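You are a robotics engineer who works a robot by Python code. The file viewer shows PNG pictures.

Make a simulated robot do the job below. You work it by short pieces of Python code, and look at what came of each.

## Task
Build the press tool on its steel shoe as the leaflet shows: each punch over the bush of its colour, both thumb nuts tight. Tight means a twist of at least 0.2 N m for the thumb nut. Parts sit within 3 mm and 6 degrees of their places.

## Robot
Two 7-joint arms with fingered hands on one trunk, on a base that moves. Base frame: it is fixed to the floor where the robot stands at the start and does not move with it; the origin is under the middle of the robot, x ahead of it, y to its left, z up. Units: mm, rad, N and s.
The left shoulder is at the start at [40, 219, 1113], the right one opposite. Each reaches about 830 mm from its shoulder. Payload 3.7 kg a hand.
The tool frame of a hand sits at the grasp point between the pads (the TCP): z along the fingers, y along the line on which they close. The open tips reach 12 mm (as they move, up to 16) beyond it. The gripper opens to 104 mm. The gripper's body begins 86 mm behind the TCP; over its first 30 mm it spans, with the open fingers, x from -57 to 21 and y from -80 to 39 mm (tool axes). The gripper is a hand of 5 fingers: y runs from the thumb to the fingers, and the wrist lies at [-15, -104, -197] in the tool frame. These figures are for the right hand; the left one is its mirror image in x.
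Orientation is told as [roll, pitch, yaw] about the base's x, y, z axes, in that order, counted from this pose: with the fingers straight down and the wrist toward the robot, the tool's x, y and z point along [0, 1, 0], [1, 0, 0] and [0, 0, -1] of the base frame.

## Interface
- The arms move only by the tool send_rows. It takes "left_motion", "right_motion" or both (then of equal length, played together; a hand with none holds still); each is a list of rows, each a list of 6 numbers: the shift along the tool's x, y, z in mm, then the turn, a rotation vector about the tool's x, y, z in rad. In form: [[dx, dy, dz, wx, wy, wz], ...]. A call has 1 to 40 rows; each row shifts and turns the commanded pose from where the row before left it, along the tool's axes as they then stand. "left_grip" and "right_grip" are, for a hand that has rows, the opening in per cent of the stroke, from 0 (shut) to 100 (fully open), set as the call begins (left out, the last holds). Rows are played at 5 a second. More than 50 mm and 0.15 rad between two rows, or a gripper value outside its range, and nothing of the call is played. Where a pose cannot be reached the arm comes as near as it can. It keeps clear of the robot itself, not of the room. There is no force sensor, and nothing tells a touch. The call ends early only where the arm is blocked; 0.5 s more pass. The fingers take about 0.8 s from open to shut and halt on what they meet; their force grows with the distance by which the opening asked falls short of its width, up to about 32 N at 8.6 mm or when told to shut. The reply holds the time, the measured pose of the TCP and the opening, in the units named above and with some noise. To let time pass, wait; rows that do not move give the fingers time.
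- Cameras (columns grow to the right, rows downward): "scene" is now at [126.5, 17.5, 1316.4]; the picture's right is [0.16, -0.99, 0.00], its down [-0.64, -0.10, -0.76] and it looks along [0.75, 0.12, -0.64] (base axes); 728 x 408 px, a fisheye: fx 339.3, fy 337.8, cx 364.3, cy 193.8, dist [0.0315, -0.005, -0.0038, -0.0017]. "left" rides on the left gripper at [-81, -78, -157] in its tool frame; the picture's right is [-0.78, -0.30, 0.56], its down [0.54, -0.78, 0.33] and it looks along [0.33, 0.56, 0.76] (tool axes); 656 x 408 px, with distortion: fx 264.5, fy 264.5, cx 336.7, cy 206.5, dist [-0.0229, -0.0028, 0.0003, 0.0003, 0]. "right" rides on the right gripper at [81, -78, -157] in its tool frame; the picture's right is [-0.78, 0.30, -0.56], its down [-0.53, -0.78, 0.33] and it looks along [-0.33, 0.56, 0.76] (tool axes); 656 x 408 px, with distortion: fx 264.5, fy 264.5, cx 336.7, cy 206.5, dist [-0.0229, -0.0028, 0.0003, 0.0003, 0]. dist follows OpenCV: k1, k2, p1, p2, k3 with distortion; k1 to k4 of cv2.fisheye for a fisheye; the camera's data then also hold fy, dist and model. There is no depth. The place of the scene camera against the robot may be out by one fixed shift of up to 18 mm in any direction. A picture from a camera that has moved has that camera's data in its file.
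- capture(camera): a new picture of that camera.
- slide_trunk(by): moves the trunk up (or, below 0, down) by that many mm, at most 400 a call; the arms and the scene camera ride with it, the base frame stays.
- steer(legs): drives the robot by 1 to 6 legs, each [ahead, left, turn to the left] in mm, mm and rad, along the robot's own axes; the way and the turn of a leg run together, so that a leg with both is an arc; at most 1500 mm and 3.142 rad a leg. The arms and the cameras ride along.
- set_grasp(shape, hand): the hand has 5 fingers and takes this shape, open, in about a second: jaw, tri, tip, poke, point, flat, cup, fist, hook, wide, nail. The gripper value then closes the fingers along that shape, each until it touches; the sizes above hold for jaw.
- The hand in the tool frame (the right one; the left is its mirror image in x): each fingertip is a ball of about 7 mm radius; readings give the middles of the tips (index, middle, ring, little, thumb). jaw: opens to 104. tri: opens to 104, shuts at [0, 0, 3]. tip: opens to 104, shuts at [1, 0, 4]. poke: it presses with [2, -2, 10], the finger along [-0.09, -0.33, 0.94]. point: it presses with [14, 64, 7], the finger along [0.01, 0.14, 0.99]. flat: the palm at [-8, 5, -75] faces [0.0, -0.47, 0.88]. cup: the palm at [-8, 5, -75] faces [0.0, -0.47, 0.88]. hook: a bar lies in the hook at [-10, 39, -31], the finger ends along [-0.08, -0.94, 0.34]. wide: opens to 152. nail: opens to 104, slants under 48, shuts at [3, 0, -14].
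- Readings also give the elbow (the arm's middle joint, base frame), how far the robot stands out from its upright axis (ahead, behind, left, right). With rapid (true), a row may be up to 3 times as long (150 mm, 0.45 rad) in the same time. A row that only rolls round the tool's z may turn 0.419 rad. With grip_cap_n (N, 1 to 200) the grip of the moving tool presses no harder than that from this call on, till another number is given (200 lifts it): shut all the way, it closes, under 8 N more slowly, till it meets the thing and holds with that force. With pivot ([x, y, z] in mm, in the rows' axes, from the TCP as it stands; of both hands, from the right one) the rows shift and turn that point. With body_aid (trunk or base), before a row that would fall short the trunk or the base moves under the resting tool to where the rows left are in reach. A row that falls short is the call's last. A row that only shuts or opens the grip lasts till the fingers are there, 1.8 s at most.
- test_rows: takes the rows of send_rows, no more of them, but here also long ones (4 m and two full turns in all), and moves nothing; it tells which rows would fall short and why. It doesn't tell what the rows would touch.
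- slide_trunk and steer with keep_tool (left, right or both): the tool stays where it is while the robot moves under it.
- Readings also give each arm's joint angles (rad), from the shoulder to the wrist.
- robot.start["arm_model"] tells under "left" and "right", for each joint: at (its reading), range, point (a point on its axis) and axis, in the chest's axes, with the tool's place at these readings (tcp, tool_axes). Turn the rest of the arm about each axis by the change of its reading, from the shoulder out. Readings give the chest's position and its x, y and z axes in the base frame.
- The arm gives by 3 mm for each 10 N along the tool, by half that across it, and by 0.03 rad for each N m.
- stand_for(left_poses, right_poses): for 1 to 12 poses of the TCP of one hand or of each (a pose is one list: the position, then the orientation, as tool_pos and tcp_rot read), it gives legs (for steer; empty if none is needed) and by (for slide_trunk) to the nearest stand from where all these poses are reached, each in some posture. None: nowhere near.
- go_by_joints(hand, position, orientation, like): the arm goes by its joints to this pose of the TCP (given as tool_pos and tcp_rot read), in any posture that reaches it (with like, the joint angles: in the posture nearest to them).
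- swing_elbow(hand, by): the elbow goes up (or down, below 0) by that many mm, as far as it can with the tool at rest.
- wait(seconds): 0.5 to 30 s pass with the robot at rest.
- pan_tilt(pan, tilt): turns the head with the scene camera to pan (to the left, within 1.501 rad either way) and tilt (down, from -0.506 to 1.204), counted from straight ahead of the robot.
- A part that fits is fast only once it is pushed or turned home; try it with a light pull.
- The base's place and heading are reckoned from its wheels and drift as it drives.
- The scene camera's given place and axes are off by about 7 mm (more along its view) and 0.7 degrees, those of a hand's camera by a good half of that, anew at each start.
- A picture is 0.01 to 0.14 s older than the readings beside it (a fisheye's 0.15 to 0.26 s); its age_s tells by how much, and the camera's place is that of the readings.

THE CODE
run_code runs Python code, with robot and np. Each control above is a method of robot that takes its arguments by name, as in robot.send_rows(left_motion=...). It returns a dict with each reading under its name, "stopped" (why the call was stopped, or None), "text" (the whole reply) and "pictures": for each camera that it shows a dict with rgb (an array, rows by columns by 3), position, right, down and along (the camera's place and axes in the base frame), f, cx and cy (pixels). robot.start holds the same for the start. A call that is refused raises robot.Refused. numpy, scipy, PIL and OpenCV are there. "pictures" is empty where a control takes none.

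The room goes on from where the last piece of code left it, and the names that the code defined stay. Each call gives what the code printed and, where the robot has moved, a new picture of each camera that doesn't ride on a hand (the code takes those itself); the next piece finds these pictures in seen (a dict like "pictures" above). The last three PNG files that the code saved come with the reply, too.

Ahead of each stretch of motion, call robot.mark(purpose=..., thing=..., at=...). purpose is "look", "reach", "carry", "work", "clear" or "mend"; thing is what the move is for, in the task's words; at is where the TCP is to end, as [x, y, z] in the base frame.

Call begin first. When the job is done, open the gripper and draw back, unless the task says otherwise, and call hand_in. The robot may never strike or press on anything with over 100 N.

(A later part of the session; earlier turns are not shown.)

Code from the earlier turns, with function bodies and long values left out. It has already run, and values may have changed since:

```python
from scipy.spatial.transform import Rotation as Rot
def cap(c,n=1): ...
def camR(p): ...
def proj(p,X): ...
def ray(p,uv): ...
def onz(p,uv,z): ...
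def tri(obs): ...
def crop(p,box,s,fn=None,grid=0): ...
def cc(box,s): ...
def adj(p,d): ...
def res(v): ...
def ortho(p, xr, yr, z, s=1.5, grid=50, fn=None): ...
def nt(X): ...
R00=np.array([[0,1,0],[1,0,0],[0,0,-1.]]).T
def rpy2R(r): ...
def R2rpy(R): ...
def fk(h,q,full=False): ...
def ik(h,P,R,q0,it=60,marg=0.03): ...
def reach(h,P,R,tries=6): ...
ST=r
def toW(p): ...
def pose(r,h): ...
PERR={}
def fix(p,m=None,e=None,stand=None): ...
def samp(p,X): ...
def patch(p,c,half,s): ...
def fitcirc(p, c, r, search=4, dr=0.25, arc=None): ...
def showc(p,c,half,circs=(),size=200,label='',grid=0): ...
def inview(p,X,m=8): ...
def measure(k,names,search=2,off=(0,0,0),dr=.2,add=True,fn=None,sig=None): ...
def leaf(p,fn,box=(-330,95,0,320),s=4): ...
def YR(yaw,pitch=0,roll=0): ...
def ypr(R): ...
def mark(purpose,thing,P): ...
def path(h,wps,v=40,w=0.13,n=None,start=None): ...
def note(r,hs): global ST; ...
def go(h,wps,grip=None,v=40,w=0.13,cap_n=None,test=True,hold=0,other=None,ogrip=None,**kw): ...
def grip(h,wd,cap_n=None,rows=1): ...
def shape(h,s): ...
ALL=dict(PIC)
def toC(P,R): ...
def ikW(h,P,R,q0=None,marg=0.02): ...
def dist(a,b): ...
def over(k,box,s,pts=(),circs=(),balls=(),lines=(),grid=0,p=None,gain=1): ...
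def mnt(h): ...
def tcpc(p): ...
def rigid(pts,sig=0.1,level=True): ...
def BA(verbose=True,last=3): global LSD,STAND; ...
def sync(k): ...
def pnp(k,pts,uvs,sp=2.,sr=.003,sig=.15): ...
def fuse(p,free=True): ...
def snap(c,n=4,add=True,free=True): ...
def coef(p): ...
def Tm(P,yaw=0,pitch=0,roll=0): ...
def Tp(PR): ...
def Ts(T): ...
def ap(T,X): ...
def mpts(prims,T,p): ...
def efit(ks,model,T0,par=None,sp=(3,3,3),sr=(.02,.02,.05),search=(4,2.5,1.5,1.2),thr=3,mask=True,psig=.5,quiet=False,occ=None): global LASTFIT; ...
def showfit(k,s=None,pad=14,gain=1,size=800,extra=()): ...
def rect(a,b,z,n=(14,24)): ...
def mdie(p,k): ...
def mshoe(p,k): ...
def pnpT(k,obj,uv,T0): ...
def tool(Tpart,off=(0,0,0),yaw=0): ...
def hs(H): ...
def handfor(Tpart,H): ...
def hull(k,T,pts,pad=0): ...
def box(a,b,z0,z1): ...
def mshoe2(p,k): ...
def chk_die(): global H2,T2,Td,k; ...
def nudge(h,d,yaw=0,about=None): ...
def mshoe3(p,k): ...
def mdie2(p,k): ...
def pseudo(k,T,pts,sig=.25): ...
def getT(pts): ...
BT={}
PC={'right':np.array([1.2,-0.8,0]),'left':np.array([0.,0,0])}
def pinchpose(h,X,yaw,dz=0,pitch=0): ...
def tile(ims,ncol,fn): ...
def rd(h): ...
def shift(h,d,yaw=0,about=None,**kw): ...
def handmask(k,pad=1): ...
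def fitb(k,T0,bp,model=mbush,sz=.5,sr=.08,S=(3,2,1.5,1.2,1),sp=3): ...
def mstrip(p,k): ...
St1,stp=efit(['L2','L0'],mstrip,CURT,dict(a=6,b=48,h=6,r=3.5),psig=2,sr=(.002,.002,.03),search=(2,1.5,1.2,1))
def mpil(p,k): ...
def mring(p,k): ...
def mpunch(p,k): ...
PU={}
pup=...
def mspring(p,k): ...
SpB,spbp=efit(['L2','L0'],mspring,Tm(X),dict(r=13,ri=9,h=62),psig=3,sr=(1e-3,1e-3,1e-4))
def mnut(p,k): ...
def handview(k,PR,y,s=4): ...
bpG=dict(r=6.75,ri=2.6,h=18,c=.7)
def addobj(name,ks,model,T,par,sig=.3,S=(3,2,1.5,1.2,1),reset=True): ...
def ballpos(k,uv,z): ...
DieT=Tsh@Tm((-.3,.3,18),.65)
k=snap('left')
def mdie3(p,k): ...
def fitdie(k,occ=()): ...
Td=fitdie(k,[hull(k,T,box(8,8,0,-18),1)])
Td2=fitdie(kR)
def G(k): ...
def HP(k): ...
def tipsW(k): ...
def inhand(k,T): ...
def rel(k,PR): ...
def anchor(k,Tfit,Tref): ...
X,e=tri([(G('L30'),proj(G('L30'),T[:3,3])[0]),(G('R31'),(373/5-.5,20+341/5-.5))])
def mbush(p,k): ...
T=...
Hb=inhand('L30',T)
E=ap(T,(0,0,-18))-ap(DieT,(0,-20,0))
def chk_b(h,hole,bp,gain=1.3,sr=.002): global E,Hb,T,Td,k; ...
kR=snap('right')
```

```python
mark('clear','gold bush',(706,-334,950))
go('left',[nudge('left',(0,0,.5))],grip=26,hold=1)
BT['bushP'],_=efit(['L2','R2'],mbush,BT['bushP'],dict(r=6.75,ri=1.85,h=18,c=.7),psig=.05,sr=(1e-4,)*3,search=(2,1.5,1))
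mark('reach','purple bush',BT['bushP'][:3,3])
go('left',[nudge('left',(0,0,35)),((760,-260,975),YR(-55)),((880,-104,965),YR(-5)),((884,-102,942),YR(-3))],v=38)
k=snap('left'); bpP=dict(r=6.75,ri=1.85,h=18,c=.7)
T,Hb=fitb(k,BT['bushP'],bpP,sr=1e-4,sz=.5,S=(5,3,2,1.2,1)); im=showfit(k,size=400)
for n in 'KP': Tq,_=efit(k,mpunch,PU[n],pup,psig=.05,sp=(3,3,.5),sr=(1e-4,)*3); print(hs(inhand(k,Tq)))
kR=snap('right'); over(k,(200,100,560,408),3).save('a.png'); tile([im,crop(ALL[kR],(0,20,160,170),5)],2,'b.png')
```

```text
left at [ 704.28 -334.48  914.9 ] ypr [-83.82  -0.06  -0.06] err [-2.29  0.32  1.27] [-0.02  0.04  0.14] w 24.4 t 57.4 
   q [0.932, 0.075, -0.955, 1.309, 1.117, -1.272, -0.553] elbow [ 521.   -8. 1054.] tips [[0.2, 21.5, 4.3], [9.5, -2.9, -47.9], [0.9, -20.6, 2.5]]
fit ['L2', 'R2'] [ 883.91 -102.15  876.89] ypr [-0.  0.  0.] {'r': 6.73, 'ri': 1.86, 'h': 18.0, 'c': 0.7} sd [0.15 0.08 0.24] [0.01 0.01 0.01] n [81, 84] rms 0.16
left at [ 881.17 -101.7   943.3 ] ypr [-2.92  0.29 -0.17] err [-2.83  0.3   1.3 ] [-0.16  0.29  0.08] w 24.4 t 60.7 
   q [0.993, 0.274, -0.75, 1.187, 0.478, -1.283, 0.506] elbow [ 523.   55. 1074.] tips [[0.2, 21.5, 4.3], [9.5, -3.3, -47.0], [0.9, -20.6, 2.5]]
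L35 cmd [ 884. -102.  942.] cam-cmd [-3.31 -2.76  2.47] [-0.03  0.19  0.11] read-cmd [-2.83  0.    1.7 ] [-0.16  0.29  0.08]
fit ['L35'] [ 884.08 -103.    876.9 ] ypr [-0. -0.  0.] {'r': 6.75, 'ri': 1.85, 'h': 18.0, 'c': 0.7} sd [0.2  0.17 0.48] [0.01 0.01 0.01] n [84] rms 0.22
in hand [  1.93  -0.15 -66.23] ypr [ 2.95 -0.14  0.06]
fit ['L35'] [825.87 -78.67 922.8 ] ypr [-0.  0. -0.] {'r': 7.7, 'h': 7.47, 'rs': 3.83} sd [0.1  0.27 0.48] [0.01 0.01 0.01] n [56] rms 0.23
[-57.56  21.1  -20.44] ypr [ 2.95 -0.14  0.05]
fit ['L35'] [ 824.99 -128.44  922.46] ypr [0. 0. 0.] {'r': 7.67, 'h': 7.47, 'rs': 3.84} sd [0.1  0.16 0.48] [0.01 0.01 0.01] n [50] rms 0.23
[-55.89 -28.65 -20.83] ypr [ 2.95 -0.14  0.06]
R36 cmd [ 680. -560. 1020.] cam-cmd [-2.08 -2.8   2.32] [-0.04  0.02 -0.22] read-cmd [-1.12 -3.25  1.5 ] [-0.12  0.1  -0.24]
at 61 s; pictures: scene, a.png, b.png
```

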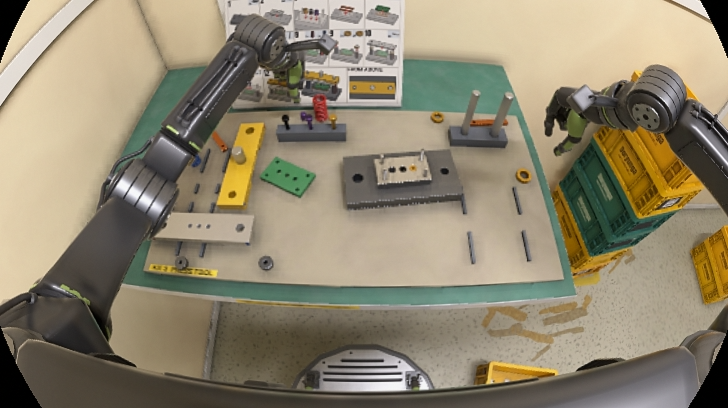

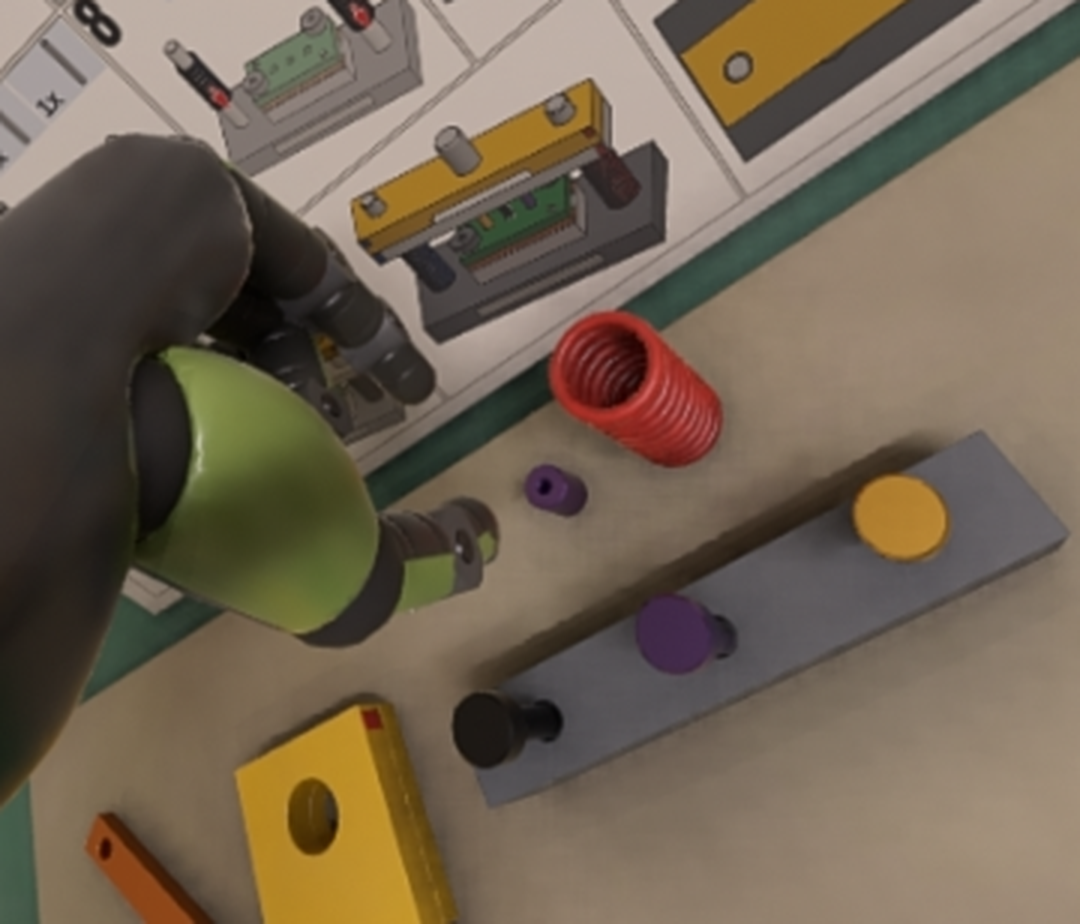

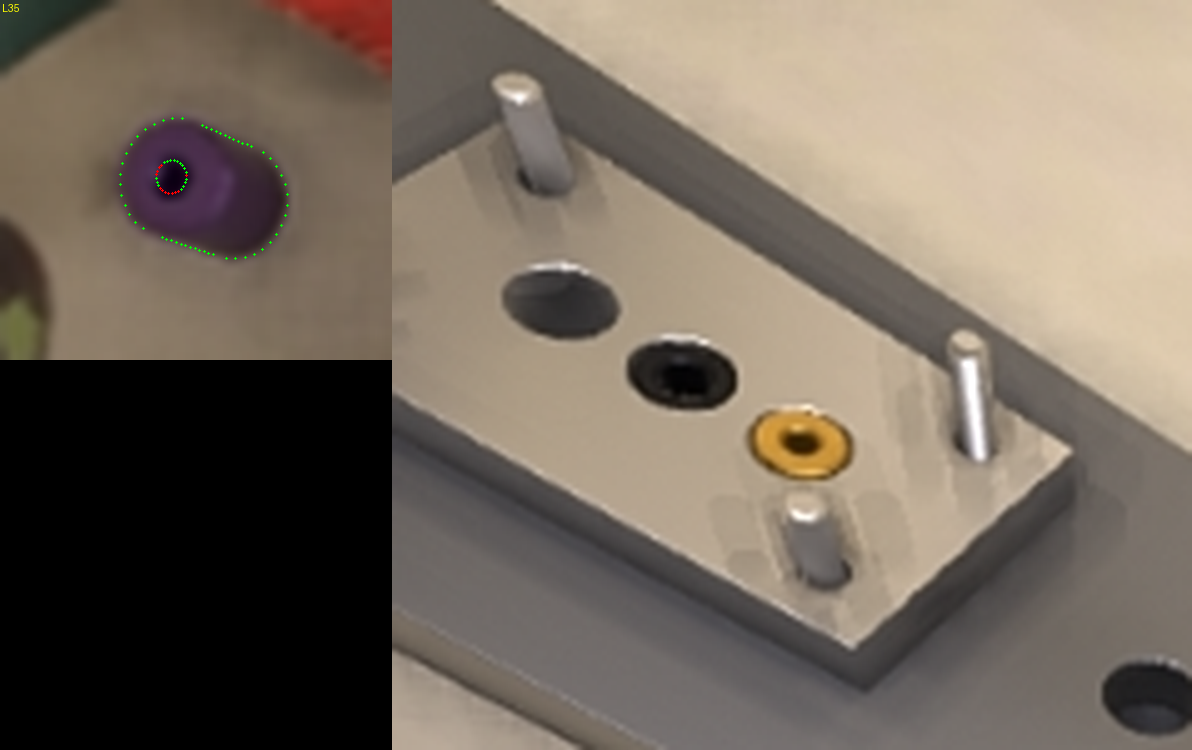

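```python
PC['left']=np.array([.3,-.7,0])
g=rel(k,pinchpose('left',T[:3,3],-3,-1.6))
go('left',[((g[0][0],g[0][1],925),None),g],v=16)
k=snap('left'); T,Hb=fitb(k,T,bpP,sr=1e-4,sz=.7)
tile([over(k,(290,200,380,310),7,gain=1.3),showfit(k,size=400)],2,'a.png')
```

```text
left at [ 883.28 -101.8   876.1 ] ypr [-2.92 -0.06  0.11] err [-2.37 -0.27  1.93] [0.06 0.07 0.13] w 24.4 t 62.2 
   q [0.925, 0.26, -0.801, 1.077, 0.449, -1.11, 0.518] elbow [ 517.   53. 1055.] tips [[0.2, 21.5, 4.3], [9.5, -3.3, -47.0], [0.9, -20.6, 2.5]]
L37 cmd [ 885.66 -101.53  874.17] cam-cmd [-2.25 -1.26  2.93] [-0.    0.05  0.19] read-cmd [-2.37 -0.57  2.33] [0.06 0.07 0.13]
fit ['L37'] [ 884.41 -104.01  876.16] ypr [-0. -0.  0.] {'r': 6.75, 'ri': 1.85, 'h': 18.0, 'c': 0.7} sd [0.35 0.27 0.62] [0.01 0.01 0.01] n [84] rms 0.28
in hand [ 0.13 -1.99  0.56] ypr [ 2.96  0.1  -0.07]
at 62 s; pictures: scene, a.png
```

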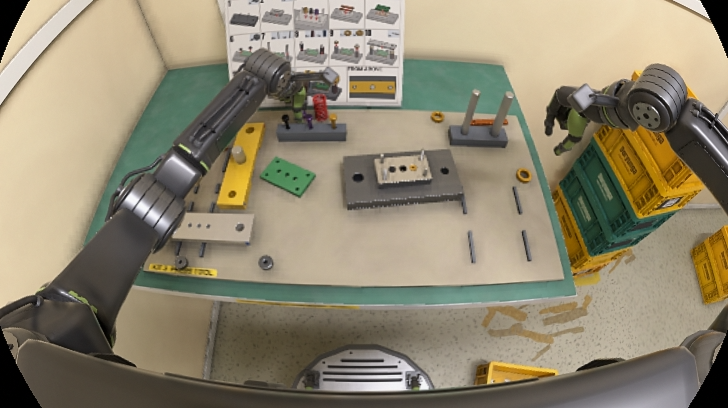

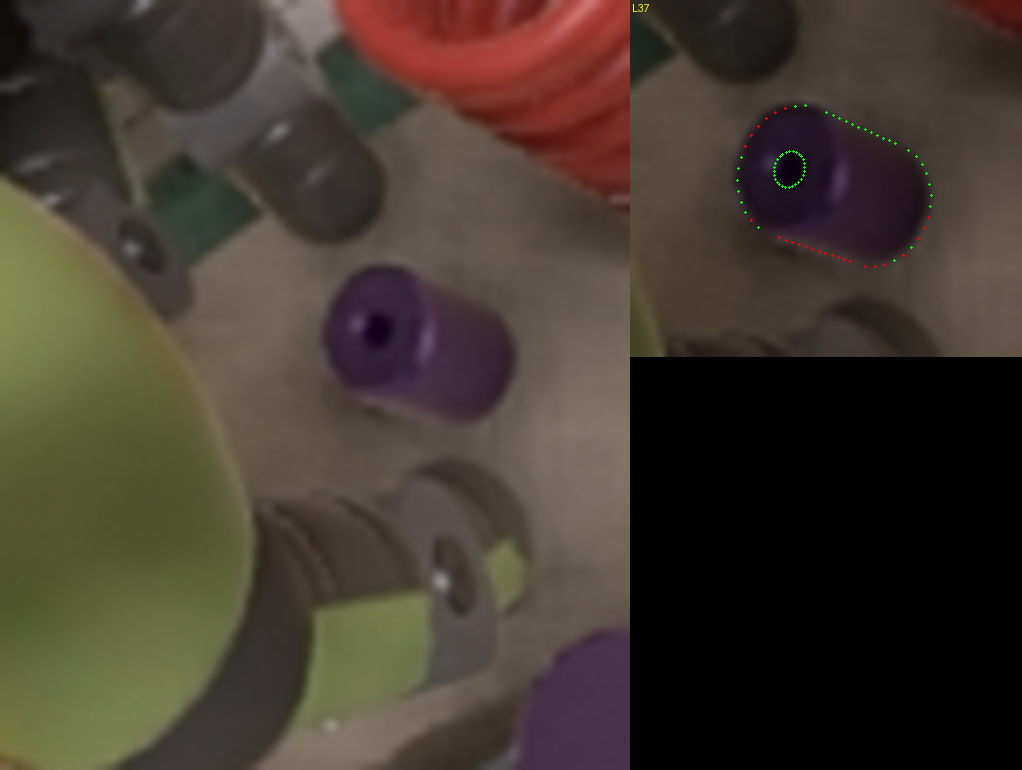

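```python
grip('left',0,cap_n=7)
k=snap('left'); T,Hb=fitb(k,T@Tm((0,0,0),-3),bpP,sz=.3); im0=showfit(k,size=400,gain=1.5)
g=handfor(Tm(ap(DieT,(0,20,18+9)),4),inhand(k,Tm(T[:3,3],-3))); g=(g[0]+[2,0,-1.5],g[1]); mark('carry','purple bush',g[0]-[0,0,16])
go('left',[nudge('left',(0,0,62)),nudge('left',(-15,-12,85)),(g[0]+[25,25,36],g[1]),(g[0]+[0,0,14],None),g],v=36)
def two(hole,bp):
    global k,kR,T,Hb,E
    k=snap('left'); kR=snap('right'); T,Hb=fitb(k,HP(k)@Hb,bp,sr=.03)
    Td=fitdie(k,[hull(k,T,box(8,8,0,-18),1)]); anchor(k,Td,DieT); T=HP(k)@Hb
    Td=fitdie(kR,[hull(kR,T,box(12,12,0,-18),1),hull(kR,HP(k),[(x,y,z) for x in (-12,12) for y,z in ((-25,10),(25,10),(-60,-50),(50,-50))])]); anchor(kR,Td,DieT)
    T,_=efit([k,kR],mbush,T,bp,psig=.02,sp=(2,2,1.5),sr=(.03,.03,1e-4),search=(2.5,1.5,1.2,1)); Hb=inhand(k,T); print(hs(Hb)); E=ap(T,(0,0,-18))-ap(DieT,(0,hole,0)); print('E',E)
    return [showfit(k,size=400,gain=1.5),showfit(kR,size=500,pad=25)]
tile([im0]+two(20,bpP),3,'a.png')
```

```text
left at [ 883.21 -101.98  876.3 ] ypr [-2.98 -0.17  0.23] err [-2.45 -0.45  2.13] [ 0.16 -0.05  0.08] w 8.2 t 63.5 
   q [0.925, 0.26, -0.799, 1.077, 0.449, -1.11, 0.518] elbow [ 517.   53. 1055.] tips [[-0.4, 8.9, 3.3], [8.5, -3.4, -52.2], [-0.4, -13.5, 3.0]]
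L38 cmd [ 885.66 -101.53  874.17] cam-cmd [-2.23 -1.45  3.11] [-0.03  0.03  0.19] read-cmd [-2.45 -0.75  2.53] [ 0.16 -0.05  0.08]
fit ['L38'] [ 883.66 -103.88  876.13] ypr [-3.15  4.14 -4.06] {'r': 6.75, 'ri': 1.85, 'h': 18.0, 'c': 0.7} sd [0.27 0.22 0.3 ] [0.89 1.25 0.01] n [58] rms 0.23
in hand [-0.61 -1.79  0.42] ypr [-0.17  4.28 -4.16]
left at [ 702.95 -290.27  928.5 ] ypr [ 3.95 -0.4   0.29] err [-1.78  1.67  1.97] [ 0.2  -0.25 -0.06] w 7.5 t 66.2 
   q [0.794, 0.009, -1.03, 1.663, 0.106, -1.765, 1.094] elbow [ 491.  -32. 1016.] tips [[-0.6, 9.4, 4.2], [8.2, -4.3, -55.2], [-1.2, -14.1, 3.4]]
L39 cmd [ 704.73 -291.94  926.53] cam-cmd [-1.27 -0.79  3.1 ] [ 0.07 -0.15  0.04] read-cmd [-1.78  1.37  2.37] [ 0.2  -0.25 -0.06]
R40 cmd [ 680. -560. 1020.] cam-cmd [-2.36 -2.51  1.11] [-0.17 -0.06 -0.22] read-cmd [-0.93 -3.33  2.3 ] [-0.24  0.09 -0.13]
fit ['L39'] [ 703.18 -294.19  928.3 ] ypr [ 3.83  3.41 -4.32] {'r': 6.75, 'ri': 1.85, 'h': 18.0, 'c': 0.7} sd [0.28 0.3  0.49] [0.97 0.91 0.01] n [53] rms 0.22
in hand [-0.87 -2.41  0.29] ypr [-0.19  3.66 -4.5 ]
fit ['L39'] [ 704.52 -315.53  901.19] ypr [ 6.48 -0.1   0.04] {} sd [0.08 0.07 0.21] [0.15 0.14 0.09] n [152] rms 0.16
fit ['R40'] [ 705.03 -312.33  901.49] ypr [ 6.43 -0.11  0.06] {} sd [0.16 0.22 0.41] [0.15 0.15 0.14] n [140] rms 0.18
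fit ['L39', 'R40'] [ 702.64 -293.45  928.88] ypr [ 3.92  1.68 -0.05] {'r': 6.74, 'ri': 1.83, 'h': 18.0, 'c': 0.71} sd [0.17 0.23 0.33] [0.55 0.57 0.01] n [63, 79] rms 0.22
[-1.51 -3.54  0.63] ypr [ 0.01  1.83 -0.18]
E [-0.13  0.26  9.43]
at 66 s; pictures: scene, a.png
```

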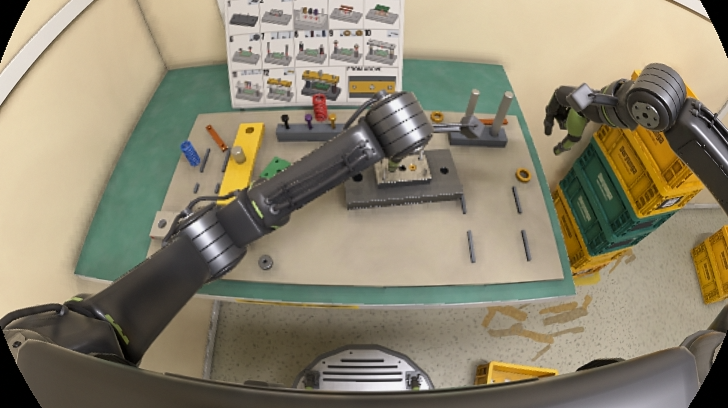

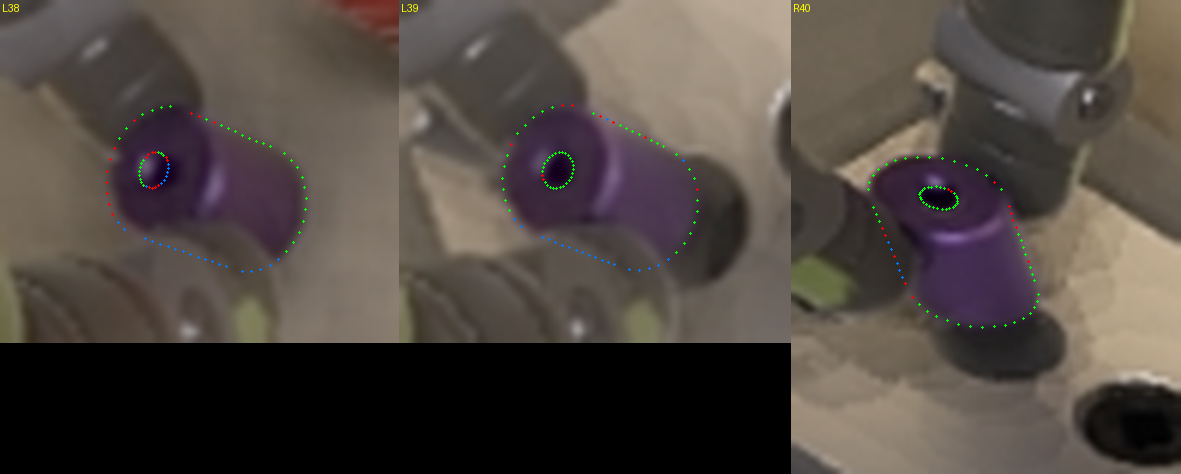

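```python
shift('left',(0,-.2,-7.7),v=5)
tile(two(20,bpP),2,'a.png')
if np.hypot(*E[:2])<1.0:
    go('left',[nudge('left',(-E[0]*.7,-E[1]*.7,-1)),nudge('left',(-E[0]*.7,-E[1]*.7,-E[2]-5.8))],v=3)
    kR=snap('right'); crop(ALL[kR],(5,45,95,125),8,'b.png')
```

```text
left at [ 703.   -292.01  920.3 ] ypr [ 3.95 -0.4   0.29] err [-1.73  0.12  1.47] [ 0.2  -0.25 -0.06] w 7.5 t 66.9 
   q [0.794, 0.016, -1.052, 1.649, 0.112, -1.742, 1.115] elbow [ 491.  -28. 1016.] tips [[-0.6, 9.4, 4.2], [8.2, -4.3, -55.2], [-1.2, -14.1, 3.4]]
   wanted [ 0.  -0.2 -7.7] read [ 0.05 -1.75 -8.2 ]
L41 cmd [ 704.73 -292.14  918.83] cam-cmd [-0.45 -1.1   2.26] [ 0.06 -0.21 -0.12] read-cmd [-1.73 -0.18  1.87] [ 0.2  -0.25 -0.06]
R42 cmd [ 680. -560. 1020.] cam-cmd [-2.43 -2.61  0.89] [-0.11  0.1  -0.16] read-cmd [-1.6  -3.92  1.7 ] [-0.12  0.1  -0.13]
fit ['L41'] [ 702.42 -296.68  920.65] ypr [ 3.97  2.38 -0.43] {'r': 6.75, 'ri': 1.85, 'h': 18.0, 'c': 0.7} sd [0.26 0.28 0.49] [0.73 0.85 0.01] n [64] rms 0.24
in hand [-1.96 -4.08  0.71] ypr [-0.01  2.65 -0.6 ]
fit ['L41'] [ 704.85 -314.84  900.9 ] ypr [ 6.51 -0.12  0.02] {} sd [0.09 0.07 0.21] [0.15 0.14 0.1 ] n [140] rms 0.18
fit ['R42'] [ 704.87 -312.07  901.75] ypr [ 6.38 -0.11  0.08] {} sd [0.18 0.23 0.45] [0.15 0.15 0.14] n [127] rms 0.16
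fit ['L41', 'R42'] [ 702.24 -295.58  921.8 ] ypr [ 3.85  2.47 -0.17] {'r': 6.76, 'ri': 1.84, 'h': 18.0, 'c': 0.7} sd [0.19 0.29 0.4 ] [0.67 0.71 0.01] n [64, 80] rms 0.25
[-1.84 -4.21  1.32] ypr [ 0.    2.62 -0.32]
E [-0.77 -1.91  2.37]
at 67 s; pictures: scene, a.png
```

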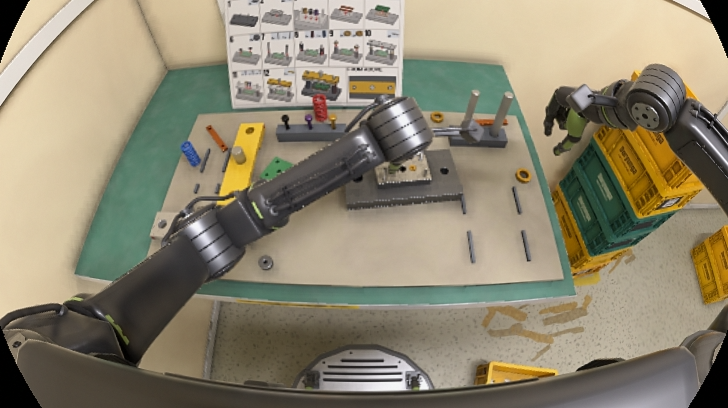

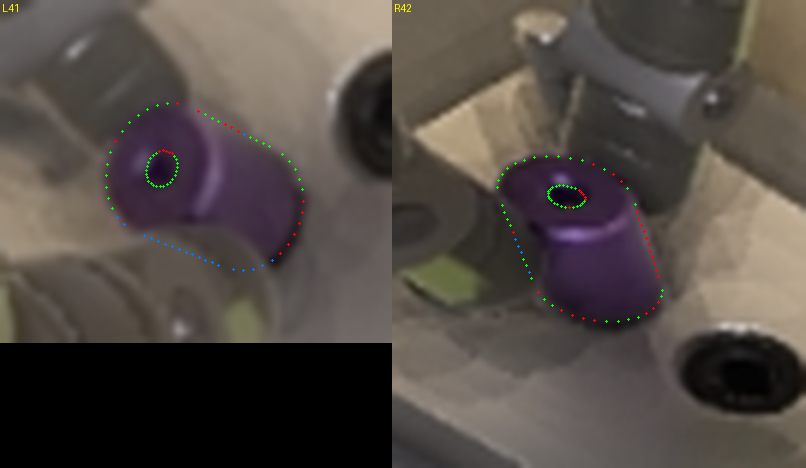

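```python
shift('left',(.6,1.4,-.8))
tile(two(20,bpP),2,'a.png')
tile([crop(ALL[kk],(320,225,380,280),8) for kk in ['L38','L39',k]],3,'c.png')
if np.hypot(*E[:2])<1.0:
    go('left',[nudge('left',(-E[0]*.7,-E[1]*.7,-1)),nudge('left',(-E[0]*.7,-E[1]*.7,-E[2]-5.8))],v=3)
    kR=snap('right'); crop(ALL[kR],(5,45,95,125),8,'b.png')
```

```text
left at [ 703.82 -291.05  920.8 ] ypr [ 3.95 -0.4   0.29] err [-1.51 -0.31  2.77] [ 0.2  -0.25 -0.06] w 7.5 t 67.3 
   q [0.792, 0.019, -1.051, 1.651, 0.112, -1.742, 1.114] elbow [ 491.  -26. 1018.] tips [[-0.6, 9.4, 4.2], [8.2, -4.3, -55.2], [-1.2, -14.1, 3.4]]
   wanted [ 0.6  1.4 -0.8] read [0.82 0.96 0.5 ]
L43 cmd [ 705.33 -290.74  918.03] cam-cmd [-2.87 -2.05  3.14] [-0.06 -0.18 -0.01] read-cmd [-1.51 -0.61  3.17] [ 0.2  -0.25 -0.06]
R44 cmd [ 680. -560. 1020.] cam-cmd [-2.44 -2.63  1.  ] [-0.12  0.1  -0.17] read-cmd [-1.6  -3.92  1.8 ] [-0.12  0.1  -0.13]
fit ['L43'] [ 702.27 -296.28  921.21] ypr [ 3.96  2.79 -1.2 ] {'r': 6.75, 'ri': 1.85, 'h': 18.0, 'c': 0.7} sd [0.26 0.28 0.48] [0.77 0.89 0.01] n [60] rms 0.24
in hand [-2.21 -4.7   1.47] ypr [-0.04  3.05 -1.34]
fit ['L43'] [ 705.   -314.57  901.09] ypr [ 6.48 -0.11  0.06] {} sd [0.09 0.06 0.21] [0.15 0.14 0.1 ] n [139] rms 0.18
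fit ['R44'] [ 704.98 -311.97  901.64] ypr [ 6.37 -0.11  0.09] {} sd [0.18 0.23 0.45] [0.15 0.15 0.14] n [126] rms 0.16
fit ['L43', 'R44'] [ 702.17 -294.68  921.33] ypr [ 3.77  1.59 -3.26] {'r': 6.76, 'ri': 1.83, 'h': 18.0, 'c': 0.7} sd [0.2  0.31 0.43] [0.76 0.61 0.01] n [61, 79] rms 0.24
[-1.8  -4.09  1.24] ypr [-0.12  1.74 -3.34]
E [-0.5  -1.97  1.92]
at 67 s; pictures: scene, a.png, c.png
```

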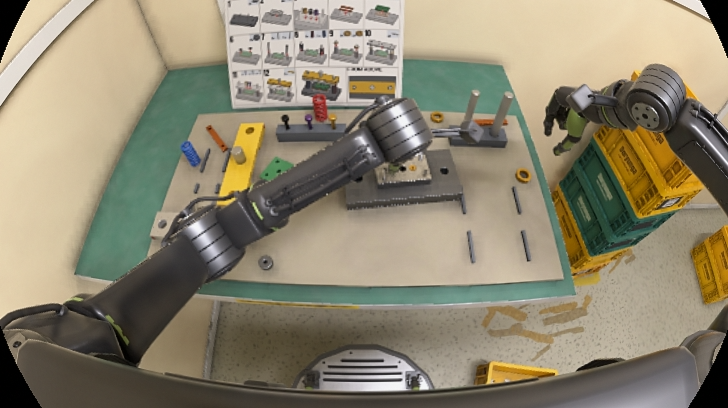

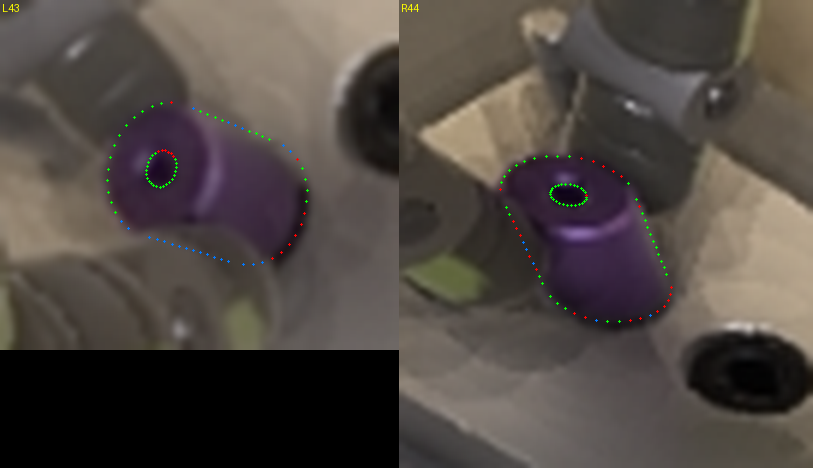

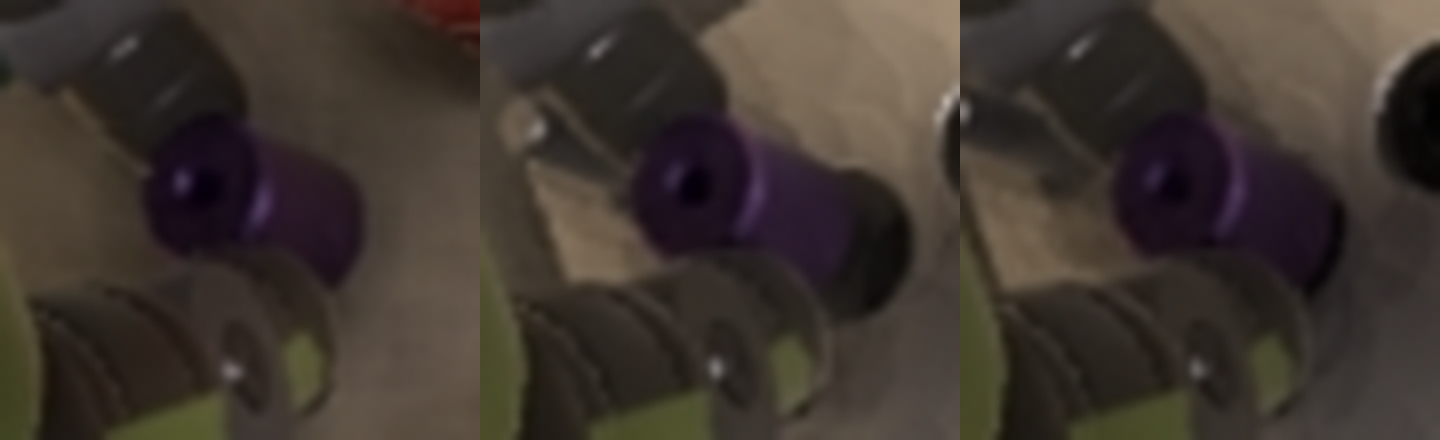

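```python
go('left',[nudge('left',(0,.2,-1)),nudge('left',(0,.2,-7.0))],v=2.5)
k=snap('left'); kR=snap('right'); tile([crop(ALL[k],(320,225,380,280),10),crop(ALL[kR],(5,45,95,125),8)],2,'b.png')
```

```text
left at [ 705.1  -290.27  914.7 ] ypr [ 3.9  -0.34  0.06] err [-0.22  0.26  3.67] [-0.03 -0.21 -0.12] w 7.2 t 68.4 
   q [0.782, 0.023, -1.054, 1.642, 0.105, -1.723, 1.117] elbow [ 488.  -24. 1013.] tips [[-0.6, 9.4, 4.2], [8.0, -3.8, -53.9], [0.4, -13.6, 2.9]]
L45 cmd [ 705.33 -290.54  911.03] cam-cmd [-1.12 -0.51  4.06] [-0.   -0.28  0.01] read-cmd [-0.22 -0.04  4.07] [-0.03 -0.21 -0.12]
R46 cmd [ 680. -560. 1020.] cam-cmd [-2.68 -2.64  1.26] [-0.13  0.07 -0.17] read-cmd [-1.83 -3.94  2.  ] [-0.11 -0.01 -0.24]
at 68 s; pictures: scene, b.png
```

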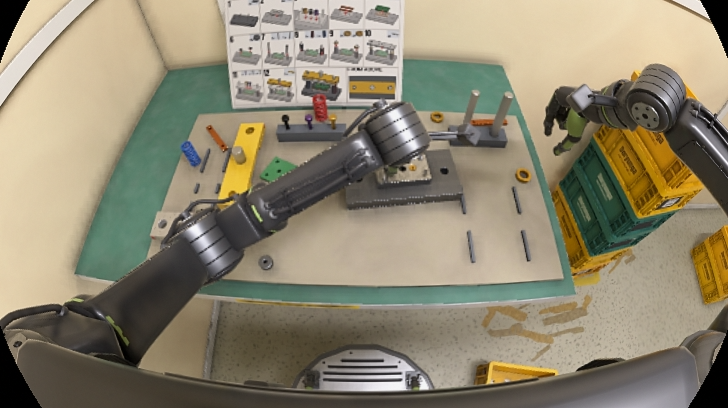

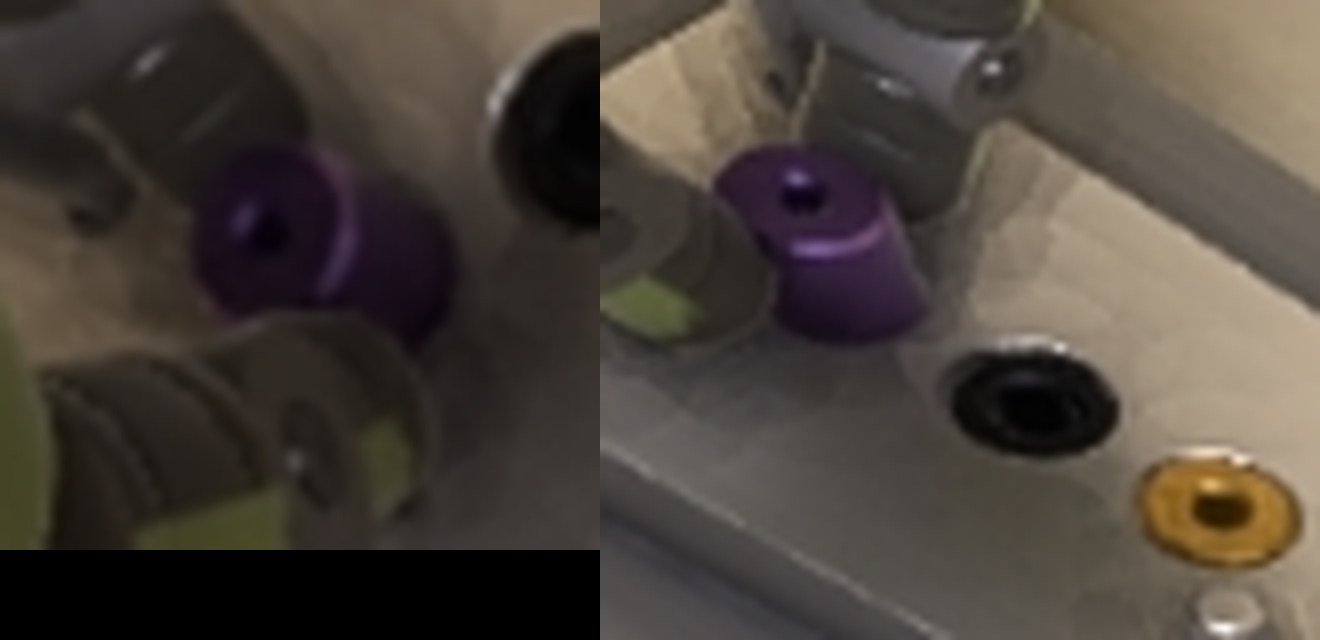

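```python
mark('clear','purple bush',(705,-290,960))
go('left',[nudge('left',(0,0,.5))],grip=26,hold=1)
go('left',[nudge('left',(0,0,36)),((735,-230,985),YR(-8))],v=35)
kR=snap('right'); crop(ALL[kR],(0,20,160,170),4,'b.png')
stp=dict(a=6.85,b=49.85,h=8,r=3.4); CURT=St1
St1,_=efit(['L2','L0'],mstrip,St1,stp,psig=.05,sr=(.002,.002,.03),search=(2,1.5,1.2,1))
mark('reach','orange strip',St1[:3,3])
shape('left','nail')
go('left',[((810,40,960),YR(-42)),(St1[:3,3]+[2,1,36],YR(-49))],grip=26)
print(ST['left_fingertips'])
k=snap('left'); kS=snap('scene',add=False)
T,_=efit(k,mstrip,St1,stp,psig=.05,sr=(.003,.003,.03),search=(4,2,1.5,1)); print(hs(inhand(k,T)))
tile([over(k,(260,160,440,340),5,balls=[(t,6.3) for t in tipsW(k)[[0,4]]],gain=1.4),showfit(k,size=600)],2,'a.png')
```

```text
left at [ 704.42 -290.64  912.8 ] ypr [ 3.95 -0.29  0.23] err [-0.91 -0.11  1.27] [ 0.14 -0.14 -0.06] w 27.4 t 69.9 
   q [0.782, 0.023, -1.054, 1.641, 0.106, -1.721, 1.115] elbow [ 487.  -24. 1011.] tips [[-0.8, 16.3, 2.4], [8.2, -4.5, -51.3], [0.1, -14.0, 0.4]]
left at [ 733.92 -231.49  986.2 ] ypr [-8.08  0.23  0.  ] err [-1.08 -1.49  1.2 ] [ 0.03  0.23 -0.08] w 27.2 t 71.4 
   q [0.972, 0.246, -0.99, 1.77, 0.461, -1.667, 0.918] elbow [ 525.   47. 1065.] tips [[0.2, 20.7, 4.3], [8.9, -2.7, -47.1], [0.5, -21.2, 3.0]]
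R47 cmd [ 680. -560. 1020.] cam-cmd [-2.63 -2.92  0.98] [-0.08  0.08 -0.16] read-cmd [-1.72 -4.2   1.7 ] [-0.11 -0.01 -0.13]
fit ['L2', 'L0'] [828.89 100.04 867.46] ypr [-49.01   0.02   0.07] {'a': 6.85, 'b': 49.86, 'h': 8.01, 'r': 3.36} sd [0.24 0.11 0.36] [0.11 0.11 0.14] n [145, 144] rms 0.20
left at [ 733.94 -231.17  986.4 ] ypr [-8.02  0.23  0.  ] err [-1.06 -1.17  1.4 ] [ 0.03  0.23 -0.02] w 96.8 t 72.3 
   q [0.972, 0.246, -0.988, 1.772, 0.461, -1.669, 0.92] elbow [ 525.   47. 1065.] tips [[0.5, 55.9, 3.8], [8.9, -2.7, -47.1], [-0.4, -58.0, 1.9]]
[[0.5, 55.9, 3.8], [8.9, -2.7, -47.1], [25.9, -7.4, -55.1], [36.5, -8.9, -62.1], [-0.4, -58.0, 1.9]]
left at [827.7   99.91 905.3 ] ypr [-49.1   -0.17  -0.06] err [-3.2  -1.13  1.84] [-0.17 -0.07 -0.1 ] w 26.0 t 75.9 
   q [0.955, 0.682, -0.667, 0.923, 1.421, -1.213, -0.932] elbow [ 475.  173. 1096.] tips [[-1.5, 19.6, -14.5], [9.2, -4.3, -47.5], [-1.6, -21.6, -14.9]]
[[-1.5, 19.6, -14.5], [9.2, -4.3, -47.5], [25.9, -7.4, -55.1], [35.4, -8.2, -62.4], [-1.6, -21.6, -14.9]]
L48 cmd [830.89 101.04 903.46] cam-cmd [-2.12 -2.66  1.93] [-0.11 -0.14 -0.11] read-cmd [-3.2  -1.43  2.24] [-0.17 -0.07 -0.1 ]
picture S49
fit ['L48'] [829.33  98.5  867.43] ypr [-48.76  -0.01   0.06] {'a': 6.82, 'b': 49.86, 'h': 7.99, 'r': 3.44} sd [0.51 0.27 1.27] [0.17 0.17 0.16] n [91] rms 0.15
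[  0.98  -1.   -37.19] ypr [0.3  0.08 0.07]
at 76 s; pictures: scene, b.png, a.png
```

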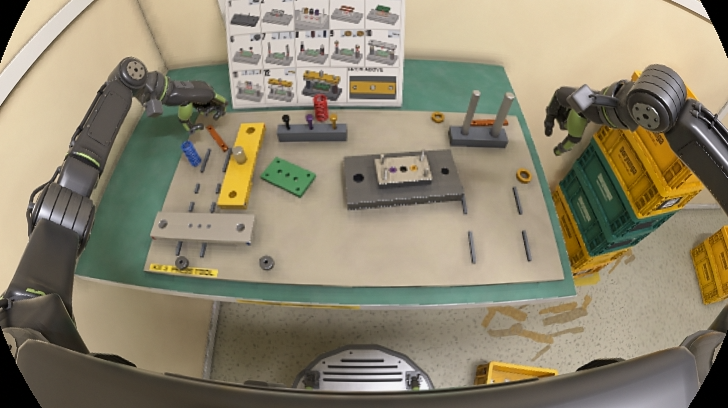

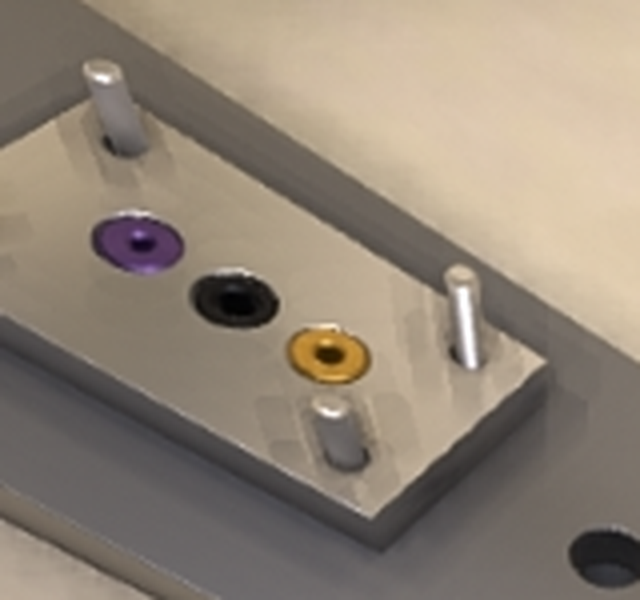

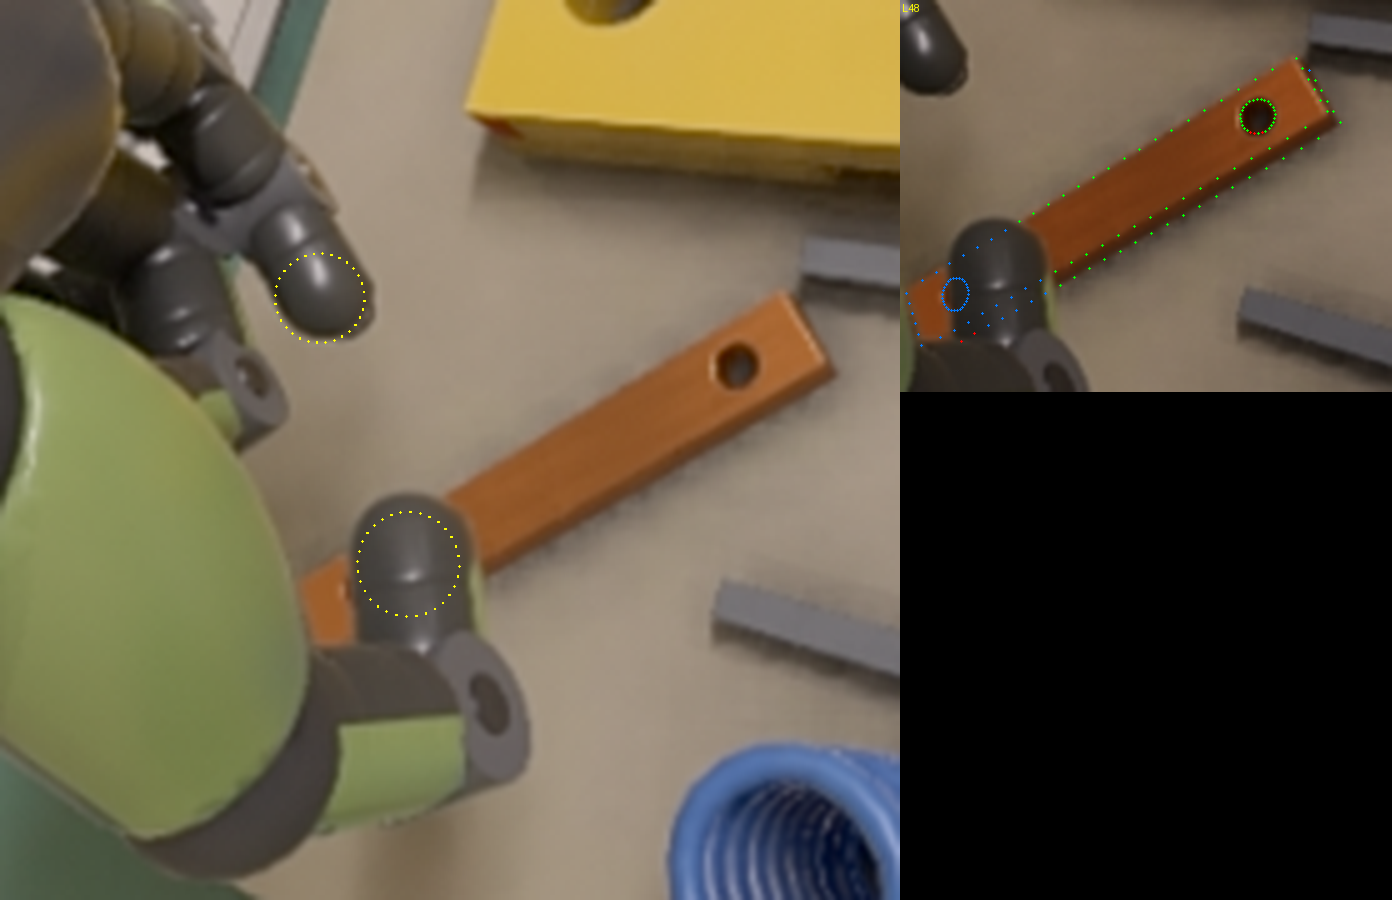

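```python
St1n=T
Tq,_=efit(k,mspring,SpB,spbp,psig=.05,sp=(3,3,.5),sr=(1e-4,)*3); print('spring in hand',hs(inhand(k,Tq)))
top=Tq[:3,3]
im=over(k,(240,200,460,408),4,circs=[(top+[0,0,dz],12.6,c) for dz,c in [(0,(0,255,255)),(25,(0,255,0)),(52,(255,0,0))]],gain=1.4)
im2=over('S49',(150,60,250,180),7,balls=[(t,6.3) for t in tipsW(k)[[0,4]]],circs=[(top+[0,0,dz],12.6,c) for dz,c in [(0,(0,255,255)),(25,(0,255,0)),(52,(255,0,0))]])
tile([im,im2],2,'a.png')
```

```text
fit ['L48'] [761.78 132.93 917.91] ypr [0.   0.01 0.02] {'r': 12.54, 'ri': 9.57, 'h': 57.92} sd [0.12 0.07 0.37] [0.01 0.01 0.01] n [87] rms 0.28
spring in hand [-69.21 -29.47  13.41] ypr [49.06  0.06  0.09]
at 76 s; pictures: a.png
```

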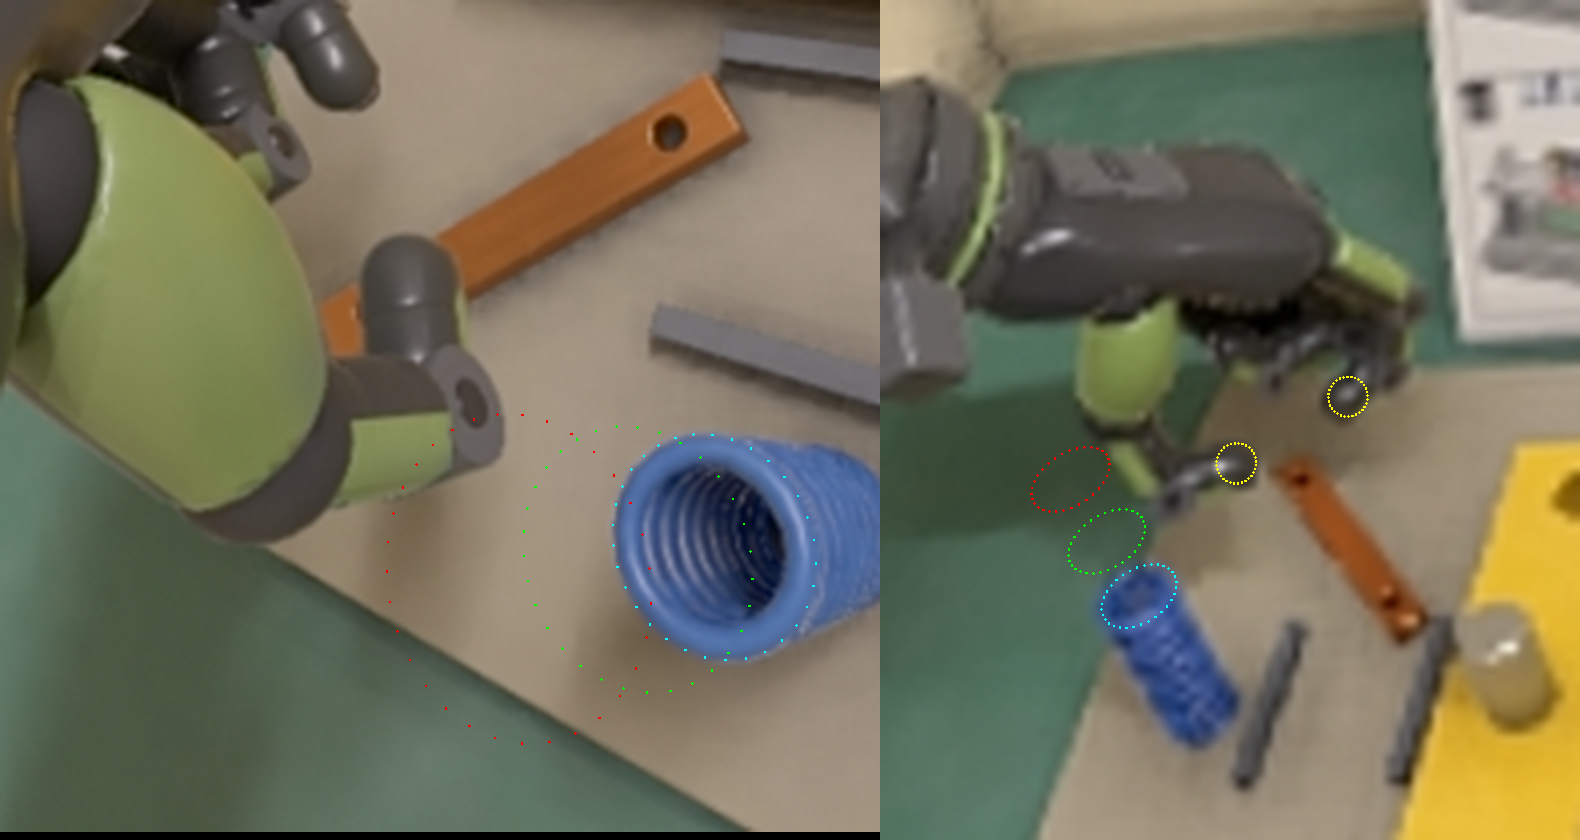

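```python
NP0=np.array([-.3,-1.2,0])
def nailpose(T,dz,off=NP0,roll=0):
    R=T[:3,:3]@Rot.from_euler('x',roll,degrees=True).as_matrix(); tipc=ap(T,(0,0,dz)); return tipc-R@(off+[0,0,14.7]),R@R00
g=rel(k,nailpose(Tm(St1n[:3,3],-48.9),-1.0)); print(g[0])
go('left',[((g[0][0],g[0][1],880),g[1]),g],v=12)
k=snap('left'); T,_=efit(k,mstrip,St1n,stp,psig=.05,sp=(3,3,1.5),sr=(.003,.003,.03),search=(4,2,1.5,1)); Hs=inhand(k,T); print(hs(Hs))
tile([over(k,(240,160,440,340),5,gain=1.4),showfit(k,size=600)],2,'a.png')
```

```text
[831.87 100.23 850.57]
left at [830.35  99.81 852.8 ] ypr [-49.1   -0.17  -0.06] err [-1.52 -0.42  2.23] [-0.24 -0.12 -0.26] w 26.0 t 77.6 
   q [0.92, 0.611, -0.654, 0.771, 1.424, -1.14, -1.063] elbow [ 478.  158. 1082.] tips [[-1.5, 19.6, -14.5], [9.2, -4.3, -47.5], [-1.6, -21.6, -14.9]]
L50 cmd [831.87 100.23 850.57] cam-cmd [-2.4  -0.52  2.08] [-0.21 -0.07 -0.17] read-cmd [-1.52 -0.72  2.63] [-0.24 -0.12 -0.26]
fit ['L50'] [828.75  98.16 866.21] ypr [-48.79  -0.05   0.09] {'a': 6.81, 'b': 49.85, 'h': 7.98, 'r': 3.47} sd [0.42 0.23 0.77] [0.17 0.17 0.19] n [84] rms 0.15
[-0.05 -2.7  14.33] ypr [ 0.17 -0.01  0.12]
at 78 s; pictures: scene, a.png
```

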